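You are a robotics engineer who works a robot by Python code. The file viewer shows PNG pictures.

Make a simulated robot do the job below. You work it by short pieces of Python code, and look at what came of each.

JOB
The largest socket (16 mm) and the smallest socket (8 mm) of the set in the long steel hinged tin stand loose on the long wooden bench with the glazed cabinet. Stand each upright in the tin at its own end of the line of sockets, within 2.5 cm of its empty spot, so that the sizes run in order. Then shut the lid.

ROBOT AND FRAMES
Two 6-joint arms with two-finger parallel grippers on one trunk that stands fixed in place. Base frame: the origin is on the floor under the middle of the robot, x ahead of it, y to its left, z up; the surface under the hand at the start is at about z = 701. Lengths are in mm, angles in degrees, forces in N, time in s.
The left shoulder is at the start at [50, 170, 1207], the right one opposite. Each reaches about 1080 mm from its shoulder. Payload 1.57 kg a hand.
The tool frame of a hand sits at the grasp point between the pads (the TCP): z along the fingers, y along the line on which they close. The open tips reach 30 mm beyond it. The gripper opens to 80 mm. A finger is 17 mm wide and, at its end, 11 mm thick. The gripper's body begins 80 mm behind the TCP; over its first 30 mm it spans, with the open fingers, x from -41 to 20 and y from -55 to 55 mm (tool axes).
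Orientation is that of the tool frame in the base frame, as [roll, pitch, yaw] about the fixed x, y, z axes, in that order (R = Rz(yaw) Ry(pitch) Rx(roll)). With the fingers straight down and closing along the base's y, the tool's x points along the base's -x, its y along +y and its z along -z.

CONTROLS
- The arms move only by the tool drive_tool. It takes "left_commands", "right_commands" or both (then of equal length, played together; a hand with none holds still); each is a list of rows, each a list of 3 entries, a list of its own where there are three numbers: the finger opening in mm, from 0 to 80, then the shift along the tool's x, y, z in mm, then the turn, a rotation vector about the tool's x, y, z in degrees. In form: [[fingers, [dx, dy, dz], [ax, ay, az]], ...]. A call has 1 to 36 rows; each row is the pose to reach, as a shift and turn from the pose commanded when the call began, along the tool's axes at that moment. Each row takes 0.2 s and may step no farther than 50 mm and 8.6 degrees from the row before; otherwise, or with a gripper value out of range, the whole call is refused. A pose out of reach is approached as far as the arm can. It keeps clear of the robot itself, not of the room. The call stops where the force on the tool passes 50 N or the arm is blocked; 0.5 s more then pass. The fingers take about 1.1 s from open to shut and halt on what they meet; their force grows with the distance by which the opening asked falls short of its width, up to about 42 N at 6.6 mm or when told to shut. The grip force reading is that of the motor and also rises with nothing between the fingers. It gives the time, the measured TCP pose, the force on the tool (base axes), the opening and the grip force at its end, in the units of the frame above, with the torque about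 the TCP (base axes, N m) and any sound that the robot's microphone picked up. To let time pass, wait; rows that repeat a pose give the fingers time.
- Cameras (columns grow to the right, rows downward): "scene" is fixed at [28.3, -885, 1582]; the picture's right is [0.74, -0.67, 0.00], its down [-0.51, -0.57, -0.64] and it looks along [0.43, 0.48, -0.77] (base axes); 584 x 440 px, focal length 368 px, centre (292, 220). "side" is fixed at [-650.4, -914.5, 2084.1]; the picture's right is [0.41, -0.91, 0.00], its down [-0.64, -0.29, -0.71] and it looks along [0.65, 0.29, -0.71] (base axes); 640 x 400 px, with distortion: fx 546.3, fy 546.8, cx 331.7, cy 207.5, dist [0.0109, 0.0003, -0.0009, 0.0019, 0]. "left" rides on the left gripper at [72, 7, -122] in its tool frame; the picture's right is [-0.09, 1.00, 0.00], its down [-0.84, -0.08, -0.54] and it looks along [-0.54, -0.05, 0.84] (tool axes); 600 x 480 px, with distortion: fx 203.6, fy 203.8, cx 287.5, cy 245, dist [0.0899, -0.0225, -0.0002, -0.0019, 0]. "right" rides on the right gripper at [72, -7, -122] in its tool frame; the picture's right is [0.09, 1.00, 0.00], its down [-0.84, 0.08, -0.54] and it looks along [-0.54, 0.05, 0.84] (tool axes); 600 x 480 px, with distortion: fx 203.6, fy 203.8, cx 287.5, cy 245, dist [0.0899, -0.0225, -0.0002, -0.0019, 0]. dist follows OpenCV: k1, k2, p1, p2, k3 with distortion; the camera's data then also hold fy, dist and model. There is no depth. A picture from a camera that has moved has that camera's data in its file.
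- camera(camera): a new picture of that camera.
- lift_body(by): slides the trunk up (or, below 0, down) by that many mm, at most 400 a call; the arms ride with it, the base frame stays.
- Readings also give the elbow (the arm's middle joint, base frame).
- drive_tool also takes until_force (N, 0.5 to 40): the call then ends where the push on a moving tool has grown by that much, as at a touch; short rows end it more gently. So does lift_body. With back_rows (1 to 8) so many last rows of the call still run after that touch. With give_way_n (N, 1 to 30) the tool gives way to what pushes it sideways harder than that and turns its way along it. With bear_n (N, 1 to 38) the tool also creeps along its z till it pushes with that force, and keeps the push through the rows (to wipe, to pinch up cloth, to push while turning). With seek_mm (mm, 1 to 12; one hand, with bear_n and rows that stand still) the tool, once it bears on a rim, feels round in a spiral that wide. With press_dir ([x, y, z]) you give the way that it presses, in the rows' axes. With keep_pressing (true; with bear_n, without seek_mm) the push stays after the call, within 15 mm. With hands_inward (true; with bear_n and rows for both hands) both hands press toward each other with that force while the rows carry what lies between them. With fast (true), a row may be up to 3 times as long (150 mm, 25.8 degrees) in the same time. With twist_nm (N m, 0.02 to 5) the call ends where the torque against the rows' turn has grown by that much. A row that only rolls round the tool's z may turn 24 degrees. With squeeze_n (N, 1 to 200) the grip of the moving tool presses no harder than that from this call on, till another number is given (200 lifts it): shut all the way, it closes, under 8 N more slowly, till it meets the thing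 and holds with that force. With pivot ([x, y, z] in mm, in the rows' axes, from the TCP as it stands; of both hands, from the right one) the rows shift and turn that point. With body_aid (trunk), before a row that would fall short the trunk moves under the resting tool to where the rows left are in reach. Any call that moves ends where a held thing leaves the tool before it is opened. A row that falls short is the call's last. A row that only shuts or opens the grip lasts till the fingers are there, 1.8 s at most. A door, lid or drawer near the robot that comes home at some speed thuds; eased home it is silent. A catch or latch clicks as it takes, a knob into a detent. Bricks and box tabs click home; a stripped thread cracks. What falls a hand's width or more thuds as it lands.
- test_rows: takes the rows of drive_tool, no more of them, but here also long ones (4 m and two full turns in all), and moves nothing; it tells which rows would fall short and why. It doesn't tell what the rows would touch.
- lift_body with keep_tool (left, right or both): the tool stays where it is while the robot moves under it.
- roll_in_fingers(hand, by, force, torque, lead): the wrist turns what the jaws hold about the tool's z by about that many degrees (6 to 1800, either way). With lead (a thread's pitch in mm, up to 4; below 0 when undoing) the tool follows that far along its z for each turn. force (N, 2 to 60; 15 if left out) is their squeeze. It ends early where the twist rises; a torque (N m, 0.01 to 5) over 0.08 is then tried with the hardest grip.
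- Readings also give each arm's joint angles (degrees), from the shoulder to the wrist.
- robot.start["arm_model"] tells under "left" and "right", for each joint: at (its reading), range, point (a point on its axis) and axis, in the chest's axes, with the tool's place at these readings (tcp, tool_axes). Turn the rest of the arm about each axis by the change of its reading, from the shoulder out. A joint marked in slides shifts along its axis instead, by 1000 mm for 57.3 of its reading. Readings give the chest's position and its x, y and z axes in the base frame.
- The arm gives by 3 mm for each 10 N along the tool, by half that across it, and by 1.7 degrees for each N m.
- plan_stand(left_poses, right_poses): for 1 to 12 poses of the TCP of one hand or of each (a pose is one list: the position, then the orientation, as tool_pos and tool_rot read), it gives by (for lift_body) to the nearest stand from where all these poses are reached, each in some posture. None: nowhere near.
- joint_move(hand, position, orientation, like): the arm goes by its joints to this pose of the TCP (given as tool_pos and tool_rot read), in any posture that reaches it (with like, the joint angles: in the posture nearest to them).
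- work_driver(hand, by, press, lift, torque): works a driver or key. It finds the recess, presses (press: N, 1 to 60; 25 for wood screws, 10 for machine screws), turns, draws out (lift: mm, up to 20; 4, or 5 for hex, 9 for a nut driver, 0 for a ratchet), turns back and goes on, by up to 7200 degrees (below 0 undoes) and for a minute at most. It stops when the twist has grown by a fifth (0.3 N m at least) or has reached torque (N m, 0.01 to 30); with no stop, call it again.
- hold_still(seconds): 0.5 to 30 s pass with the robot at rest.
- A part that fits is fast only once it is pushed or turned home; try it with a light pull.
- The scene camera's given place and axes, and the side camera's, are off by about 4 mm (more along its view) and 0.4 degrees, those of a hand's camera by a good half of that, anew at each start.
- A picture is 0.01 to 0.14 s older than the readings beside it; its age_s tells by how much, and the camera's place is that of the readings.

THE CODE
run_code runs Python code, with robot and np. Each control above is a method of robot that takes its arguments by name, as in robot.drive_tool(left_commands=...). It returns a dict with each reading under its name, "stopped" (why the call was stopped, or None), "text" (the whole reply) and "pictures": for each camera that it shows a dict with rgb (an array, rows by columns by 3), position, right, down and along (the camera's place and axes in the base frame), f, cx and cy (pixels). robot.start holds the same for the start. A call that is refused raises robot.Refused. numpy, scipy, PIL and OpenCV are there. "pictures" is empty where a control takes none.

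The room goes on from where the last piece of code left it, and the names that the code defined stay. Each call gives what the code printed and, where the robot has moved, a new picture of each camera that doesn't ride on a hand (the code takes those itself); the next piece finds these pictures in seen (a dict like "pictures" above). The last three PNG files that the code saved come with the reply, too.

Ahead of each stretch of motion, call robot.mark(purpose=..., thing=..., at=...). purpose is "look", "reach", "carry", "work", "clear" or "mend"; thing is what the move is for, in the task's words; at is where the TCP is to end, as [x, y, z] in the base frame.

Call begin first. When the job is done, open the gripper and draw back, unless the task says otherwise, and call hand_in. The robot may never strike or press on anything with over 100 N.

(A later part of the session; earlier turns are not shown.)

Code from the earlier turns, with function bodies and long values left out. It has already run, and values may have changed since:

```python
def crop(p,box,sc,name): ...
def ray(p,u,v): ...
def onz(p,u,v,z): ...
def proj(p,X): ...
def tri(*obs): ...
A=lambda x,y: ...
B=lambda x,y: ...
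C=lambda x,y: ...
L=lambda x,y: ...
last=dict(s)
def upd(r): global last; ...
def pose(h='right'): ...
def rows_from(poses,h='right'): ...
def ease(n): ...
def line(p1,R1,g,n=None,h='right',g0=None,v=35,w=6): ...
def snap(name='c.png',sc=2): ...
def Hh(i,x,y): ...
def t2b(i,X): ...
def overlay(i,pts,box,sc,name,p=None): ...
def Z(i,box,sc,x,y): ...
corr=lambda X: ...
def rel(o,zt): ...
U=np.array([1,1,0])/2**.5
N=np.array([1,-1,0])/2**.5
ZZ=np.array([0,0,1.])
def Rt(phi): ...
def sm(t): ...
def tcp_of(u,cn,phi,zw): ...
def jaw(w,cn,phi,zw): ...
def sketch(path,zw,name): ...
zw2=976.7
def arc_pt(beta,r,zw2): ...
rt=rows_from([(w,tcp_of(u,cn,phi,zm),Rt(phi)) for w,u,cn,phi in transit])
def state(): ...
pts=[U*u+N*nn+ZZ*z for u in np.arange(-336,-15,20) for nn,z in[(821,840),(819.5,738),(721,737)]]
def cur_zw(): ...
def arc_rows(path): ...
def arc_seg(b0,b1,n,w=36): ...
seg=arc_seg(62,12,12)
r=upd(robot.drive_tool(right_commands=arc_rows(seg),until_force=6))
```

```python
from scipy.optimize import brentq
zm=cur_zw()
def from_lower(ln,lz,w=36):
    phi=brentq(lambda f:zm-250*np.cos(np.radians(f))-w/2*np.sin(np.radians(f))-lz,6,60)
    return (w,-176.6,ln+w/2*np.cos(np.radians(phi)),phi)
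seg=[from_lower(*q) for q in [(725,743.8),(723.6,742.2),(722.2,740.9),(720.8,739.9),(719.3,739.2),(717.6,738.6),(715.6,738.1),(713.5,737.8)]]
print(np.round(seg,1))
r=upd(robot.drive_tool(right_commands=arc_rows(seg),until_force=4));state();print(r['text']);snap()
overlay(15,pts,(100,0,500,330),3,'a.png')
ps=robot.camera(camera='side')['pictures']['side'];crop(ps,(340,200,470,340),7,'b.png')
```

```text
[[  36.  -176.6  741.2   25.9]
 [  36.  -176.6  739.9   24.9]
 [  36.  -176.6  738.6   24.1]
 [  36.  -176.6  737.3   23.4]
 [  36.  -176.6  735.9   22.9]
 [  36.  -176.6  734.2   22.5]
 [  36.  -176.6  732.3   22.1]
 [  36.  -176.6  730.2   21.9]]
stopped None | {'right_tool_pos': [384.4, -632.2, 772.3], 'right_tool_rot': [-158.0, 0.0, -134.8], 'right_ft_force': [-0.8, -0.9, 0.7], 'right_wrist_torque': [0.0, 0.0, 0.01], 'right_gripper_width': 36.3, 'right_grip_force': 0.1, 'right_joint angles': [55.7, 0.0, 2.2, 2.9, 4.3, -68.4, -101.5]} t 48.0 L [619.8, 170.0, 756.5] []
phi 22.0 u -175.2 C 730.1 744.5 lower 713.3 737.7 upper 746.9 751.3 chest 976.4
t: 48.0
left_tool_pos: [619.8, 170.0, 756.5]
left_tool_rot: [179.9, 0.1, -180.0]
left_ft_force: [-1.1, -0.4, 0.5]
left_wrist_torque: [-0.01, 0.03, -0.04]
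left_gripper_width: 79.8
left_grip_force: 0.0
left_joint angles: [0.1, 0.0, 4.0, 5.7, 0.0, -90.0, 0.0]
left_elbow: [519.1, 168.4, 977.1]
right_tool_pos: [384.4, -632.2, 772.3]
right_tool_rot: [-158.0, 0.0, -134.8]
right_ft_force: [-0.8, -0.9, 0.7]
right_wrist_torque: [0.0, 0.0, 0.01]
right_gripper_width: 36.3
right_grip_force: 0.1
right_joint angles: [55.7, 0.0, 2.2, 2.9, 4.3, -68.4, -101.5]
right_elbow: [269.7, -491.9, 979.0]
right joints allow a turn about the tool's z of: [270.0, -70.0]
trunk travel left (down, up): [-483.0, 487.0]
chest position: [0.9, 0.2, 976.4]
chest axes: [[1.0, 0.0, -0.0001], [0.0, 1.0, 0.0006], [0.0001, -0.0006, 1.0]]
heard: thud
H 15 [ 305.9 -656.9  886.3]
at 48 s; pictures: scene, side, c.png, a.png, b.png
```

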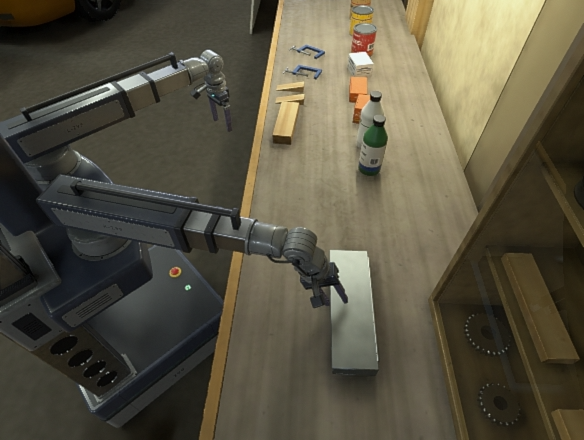

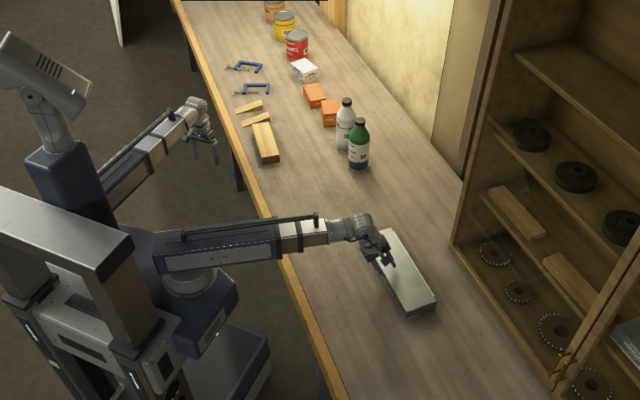

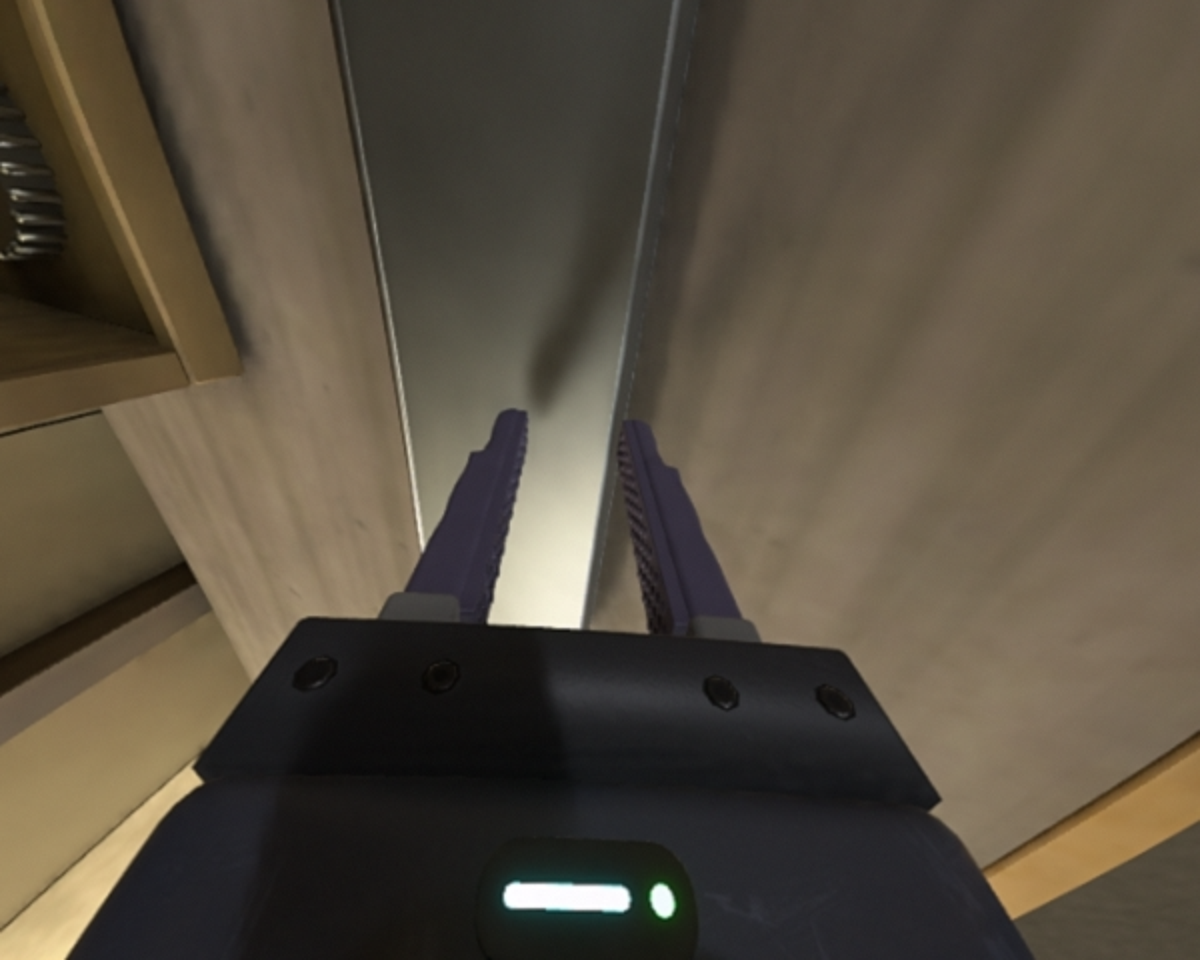

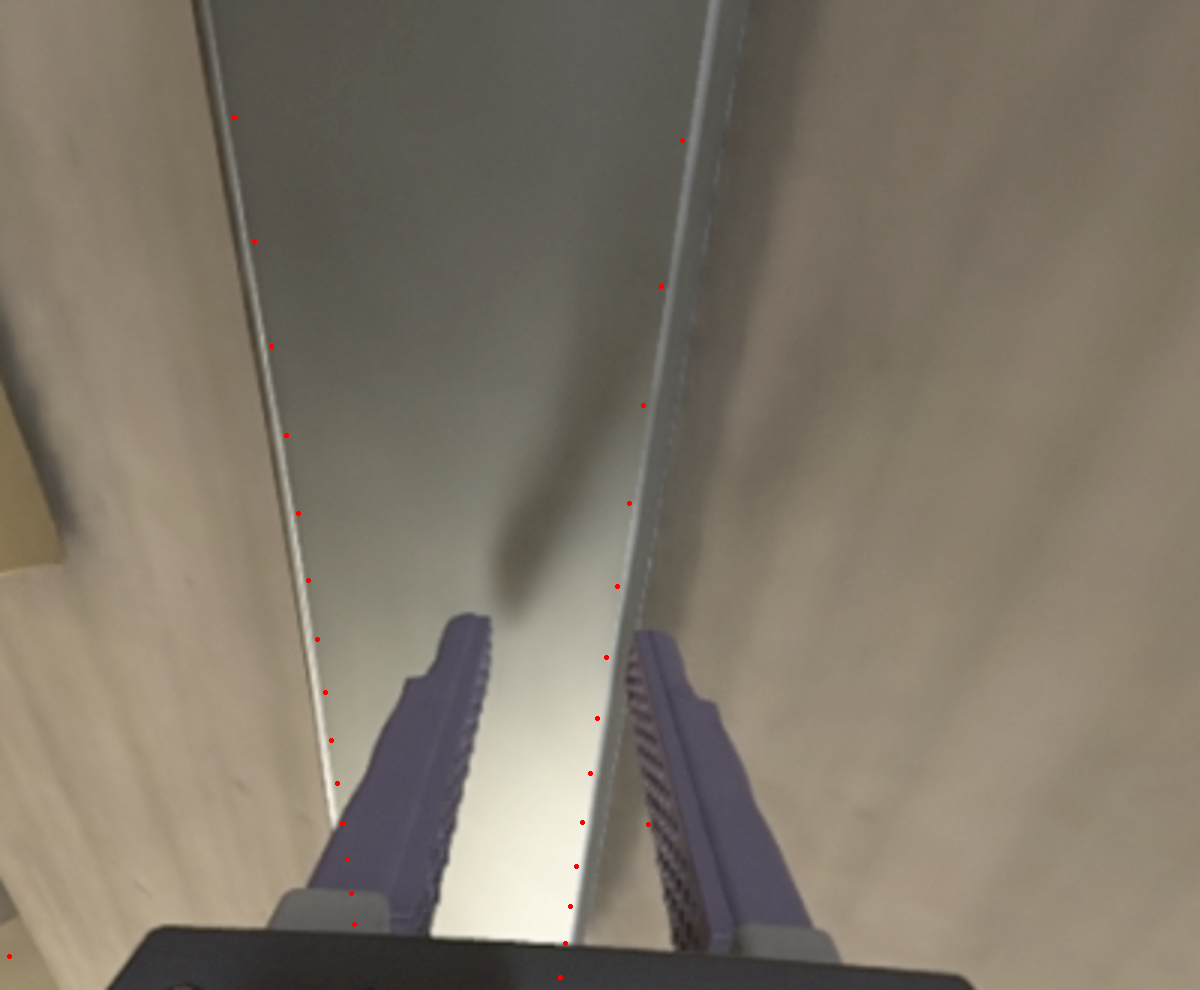

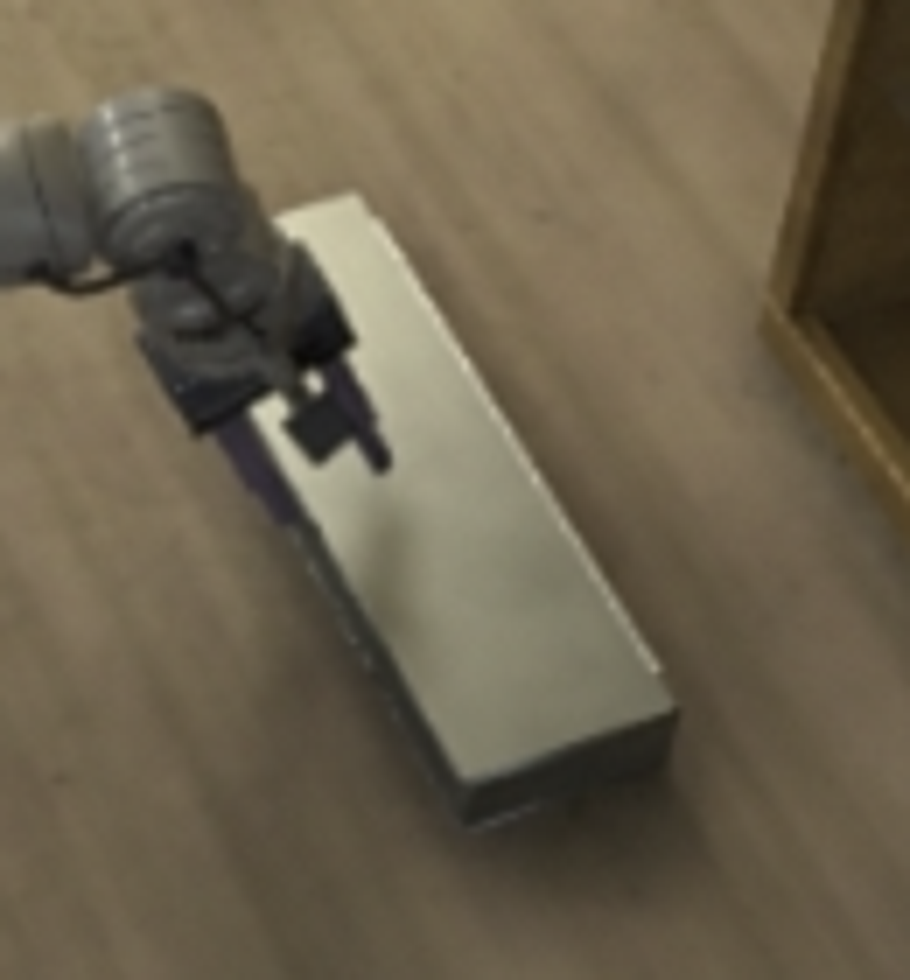

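```python
zm=cur_zw()
seg=[(80,-175.2,730.1-55*e,22+8*e) for e in ease(5)]
robot.mark(purpose='clear',thing='lid of the tin',at=[float(x) for x in tcp_of(*seg[-1][1:],zm+130)])
r=upd(robot.drive_tool(right_commands=arc_rows(seg)));print(r.get('heard'))
r=upd(robot.lift_body(by=130));print(r.get('heard'));snap()
ps=robot.camera(camera='side')['pictures']['side'];crop(ps,(340,200,470,340),7,'b.png')
ps=robot.camera(camera='scene')['pictures']['scene'];crop(ps,(250,210,420,410),6,'a.png')
```

```text
stopped None | {'right_tool_pos': [345.6, -593.5, 785.2], 'right_tool_rot': [-150.3, 0.3, -135.0], 'right_ft_force': [-0.1, -0.7, -0.2], 'right_wrist_torque': [0.04, -0.03, -0.01], 'right_gripper_width': 80.0, 'right_grip_force': 0.1, 'right_joint angles': [58.0, 0.0, 0.1, 0.4, 7.5, -61.1, -104.9]} t 49.7 L [619.8, 170.1, 756.5] []
None
stopped None | {'right_tool_pos': [345.7, -593.5, 915.8], 'right_tool_rot': [-150.4, 0.3, -135.0], 'right_ft_force': [0.2, 0.3, 0.4], 'right_wrist_torque': [0.02, 0.01, 0.0], 'right_gripper_width': 80.0, 'right_grip_force': 0.0, 'right_joint angles': [57.9, 0.0, 0.3, 0.3, 7.5, -61.2, -104.8]} t 51.7 L [618.8, 168.9, 886.6] []
None
H 16 [ 254.4 -606.1 1024.2]
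at 52 s; pictures: scene, side, c.png, b.png, a.png
```

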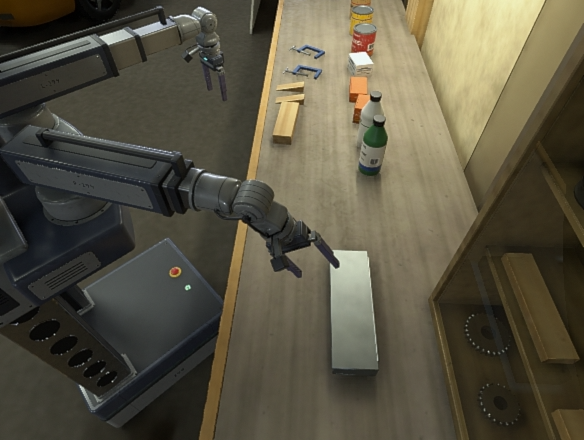

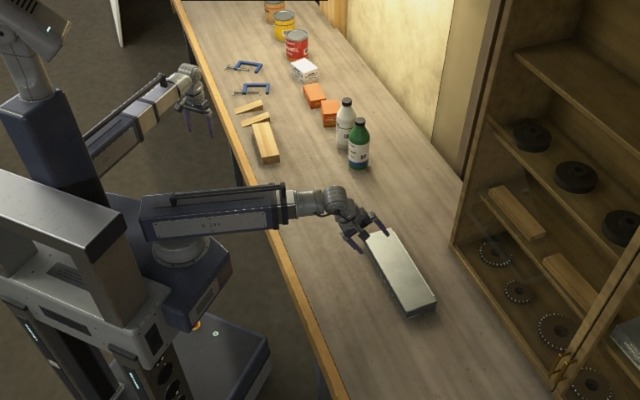

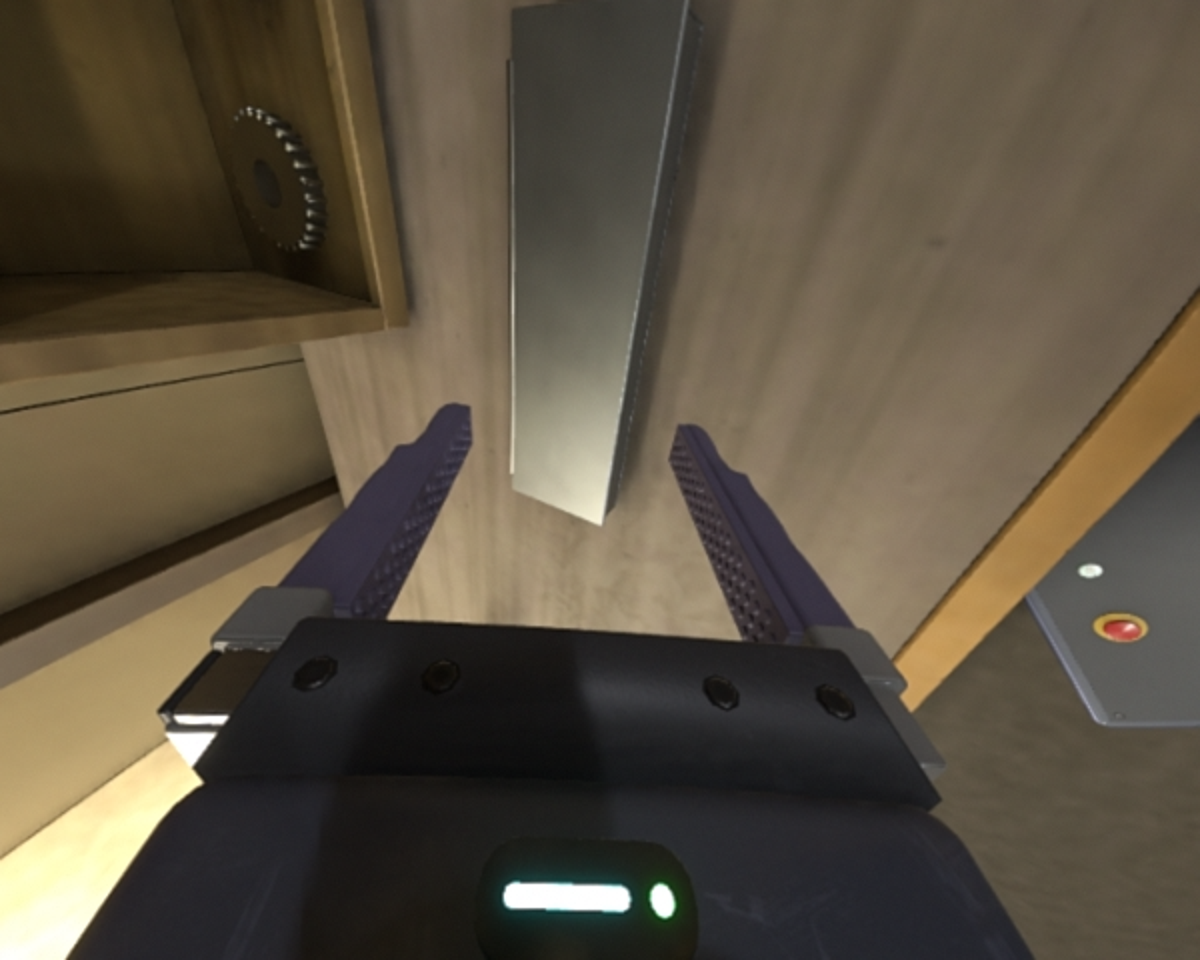

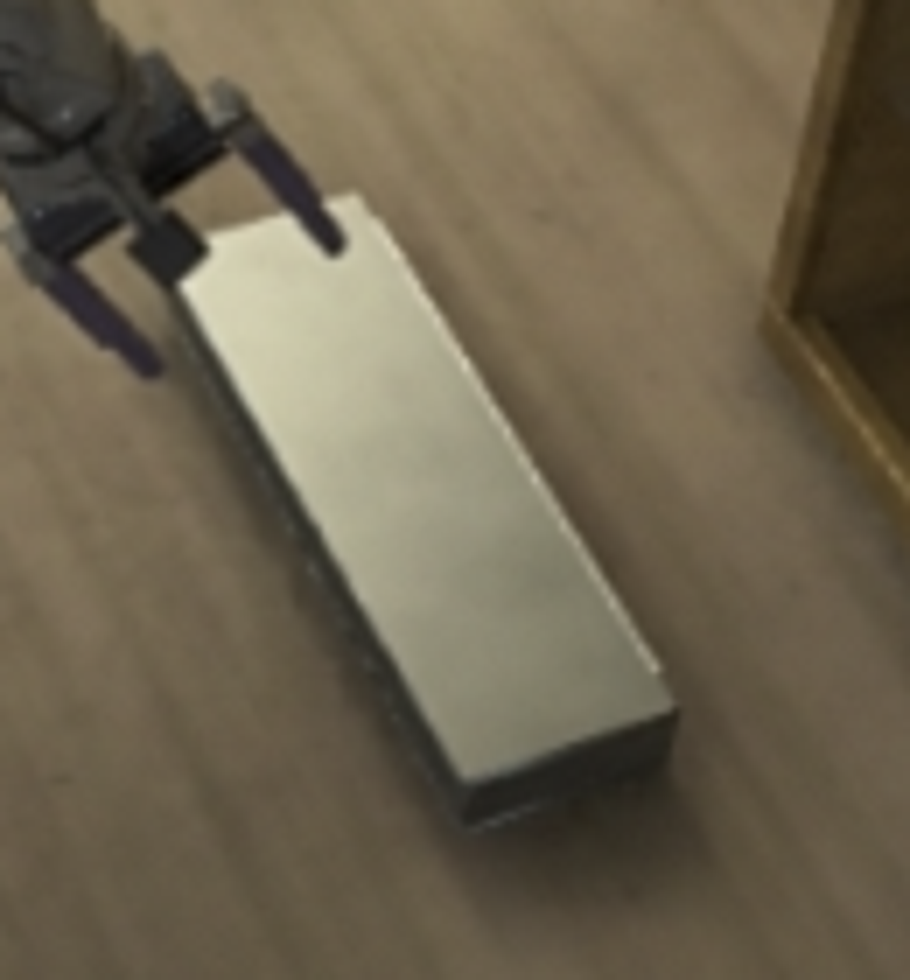

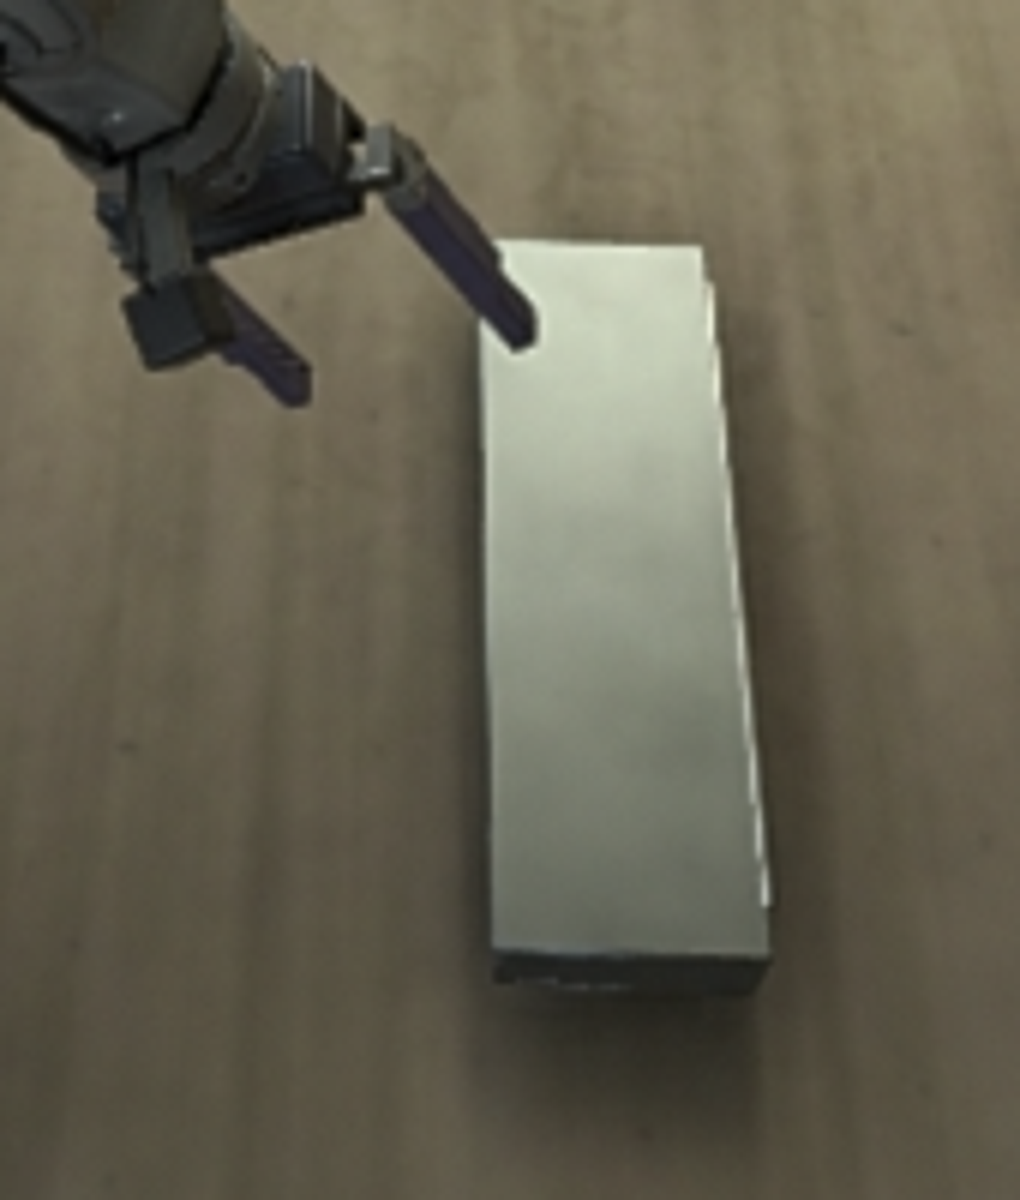

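Request:
hand_in()

```text
Handed in.
```

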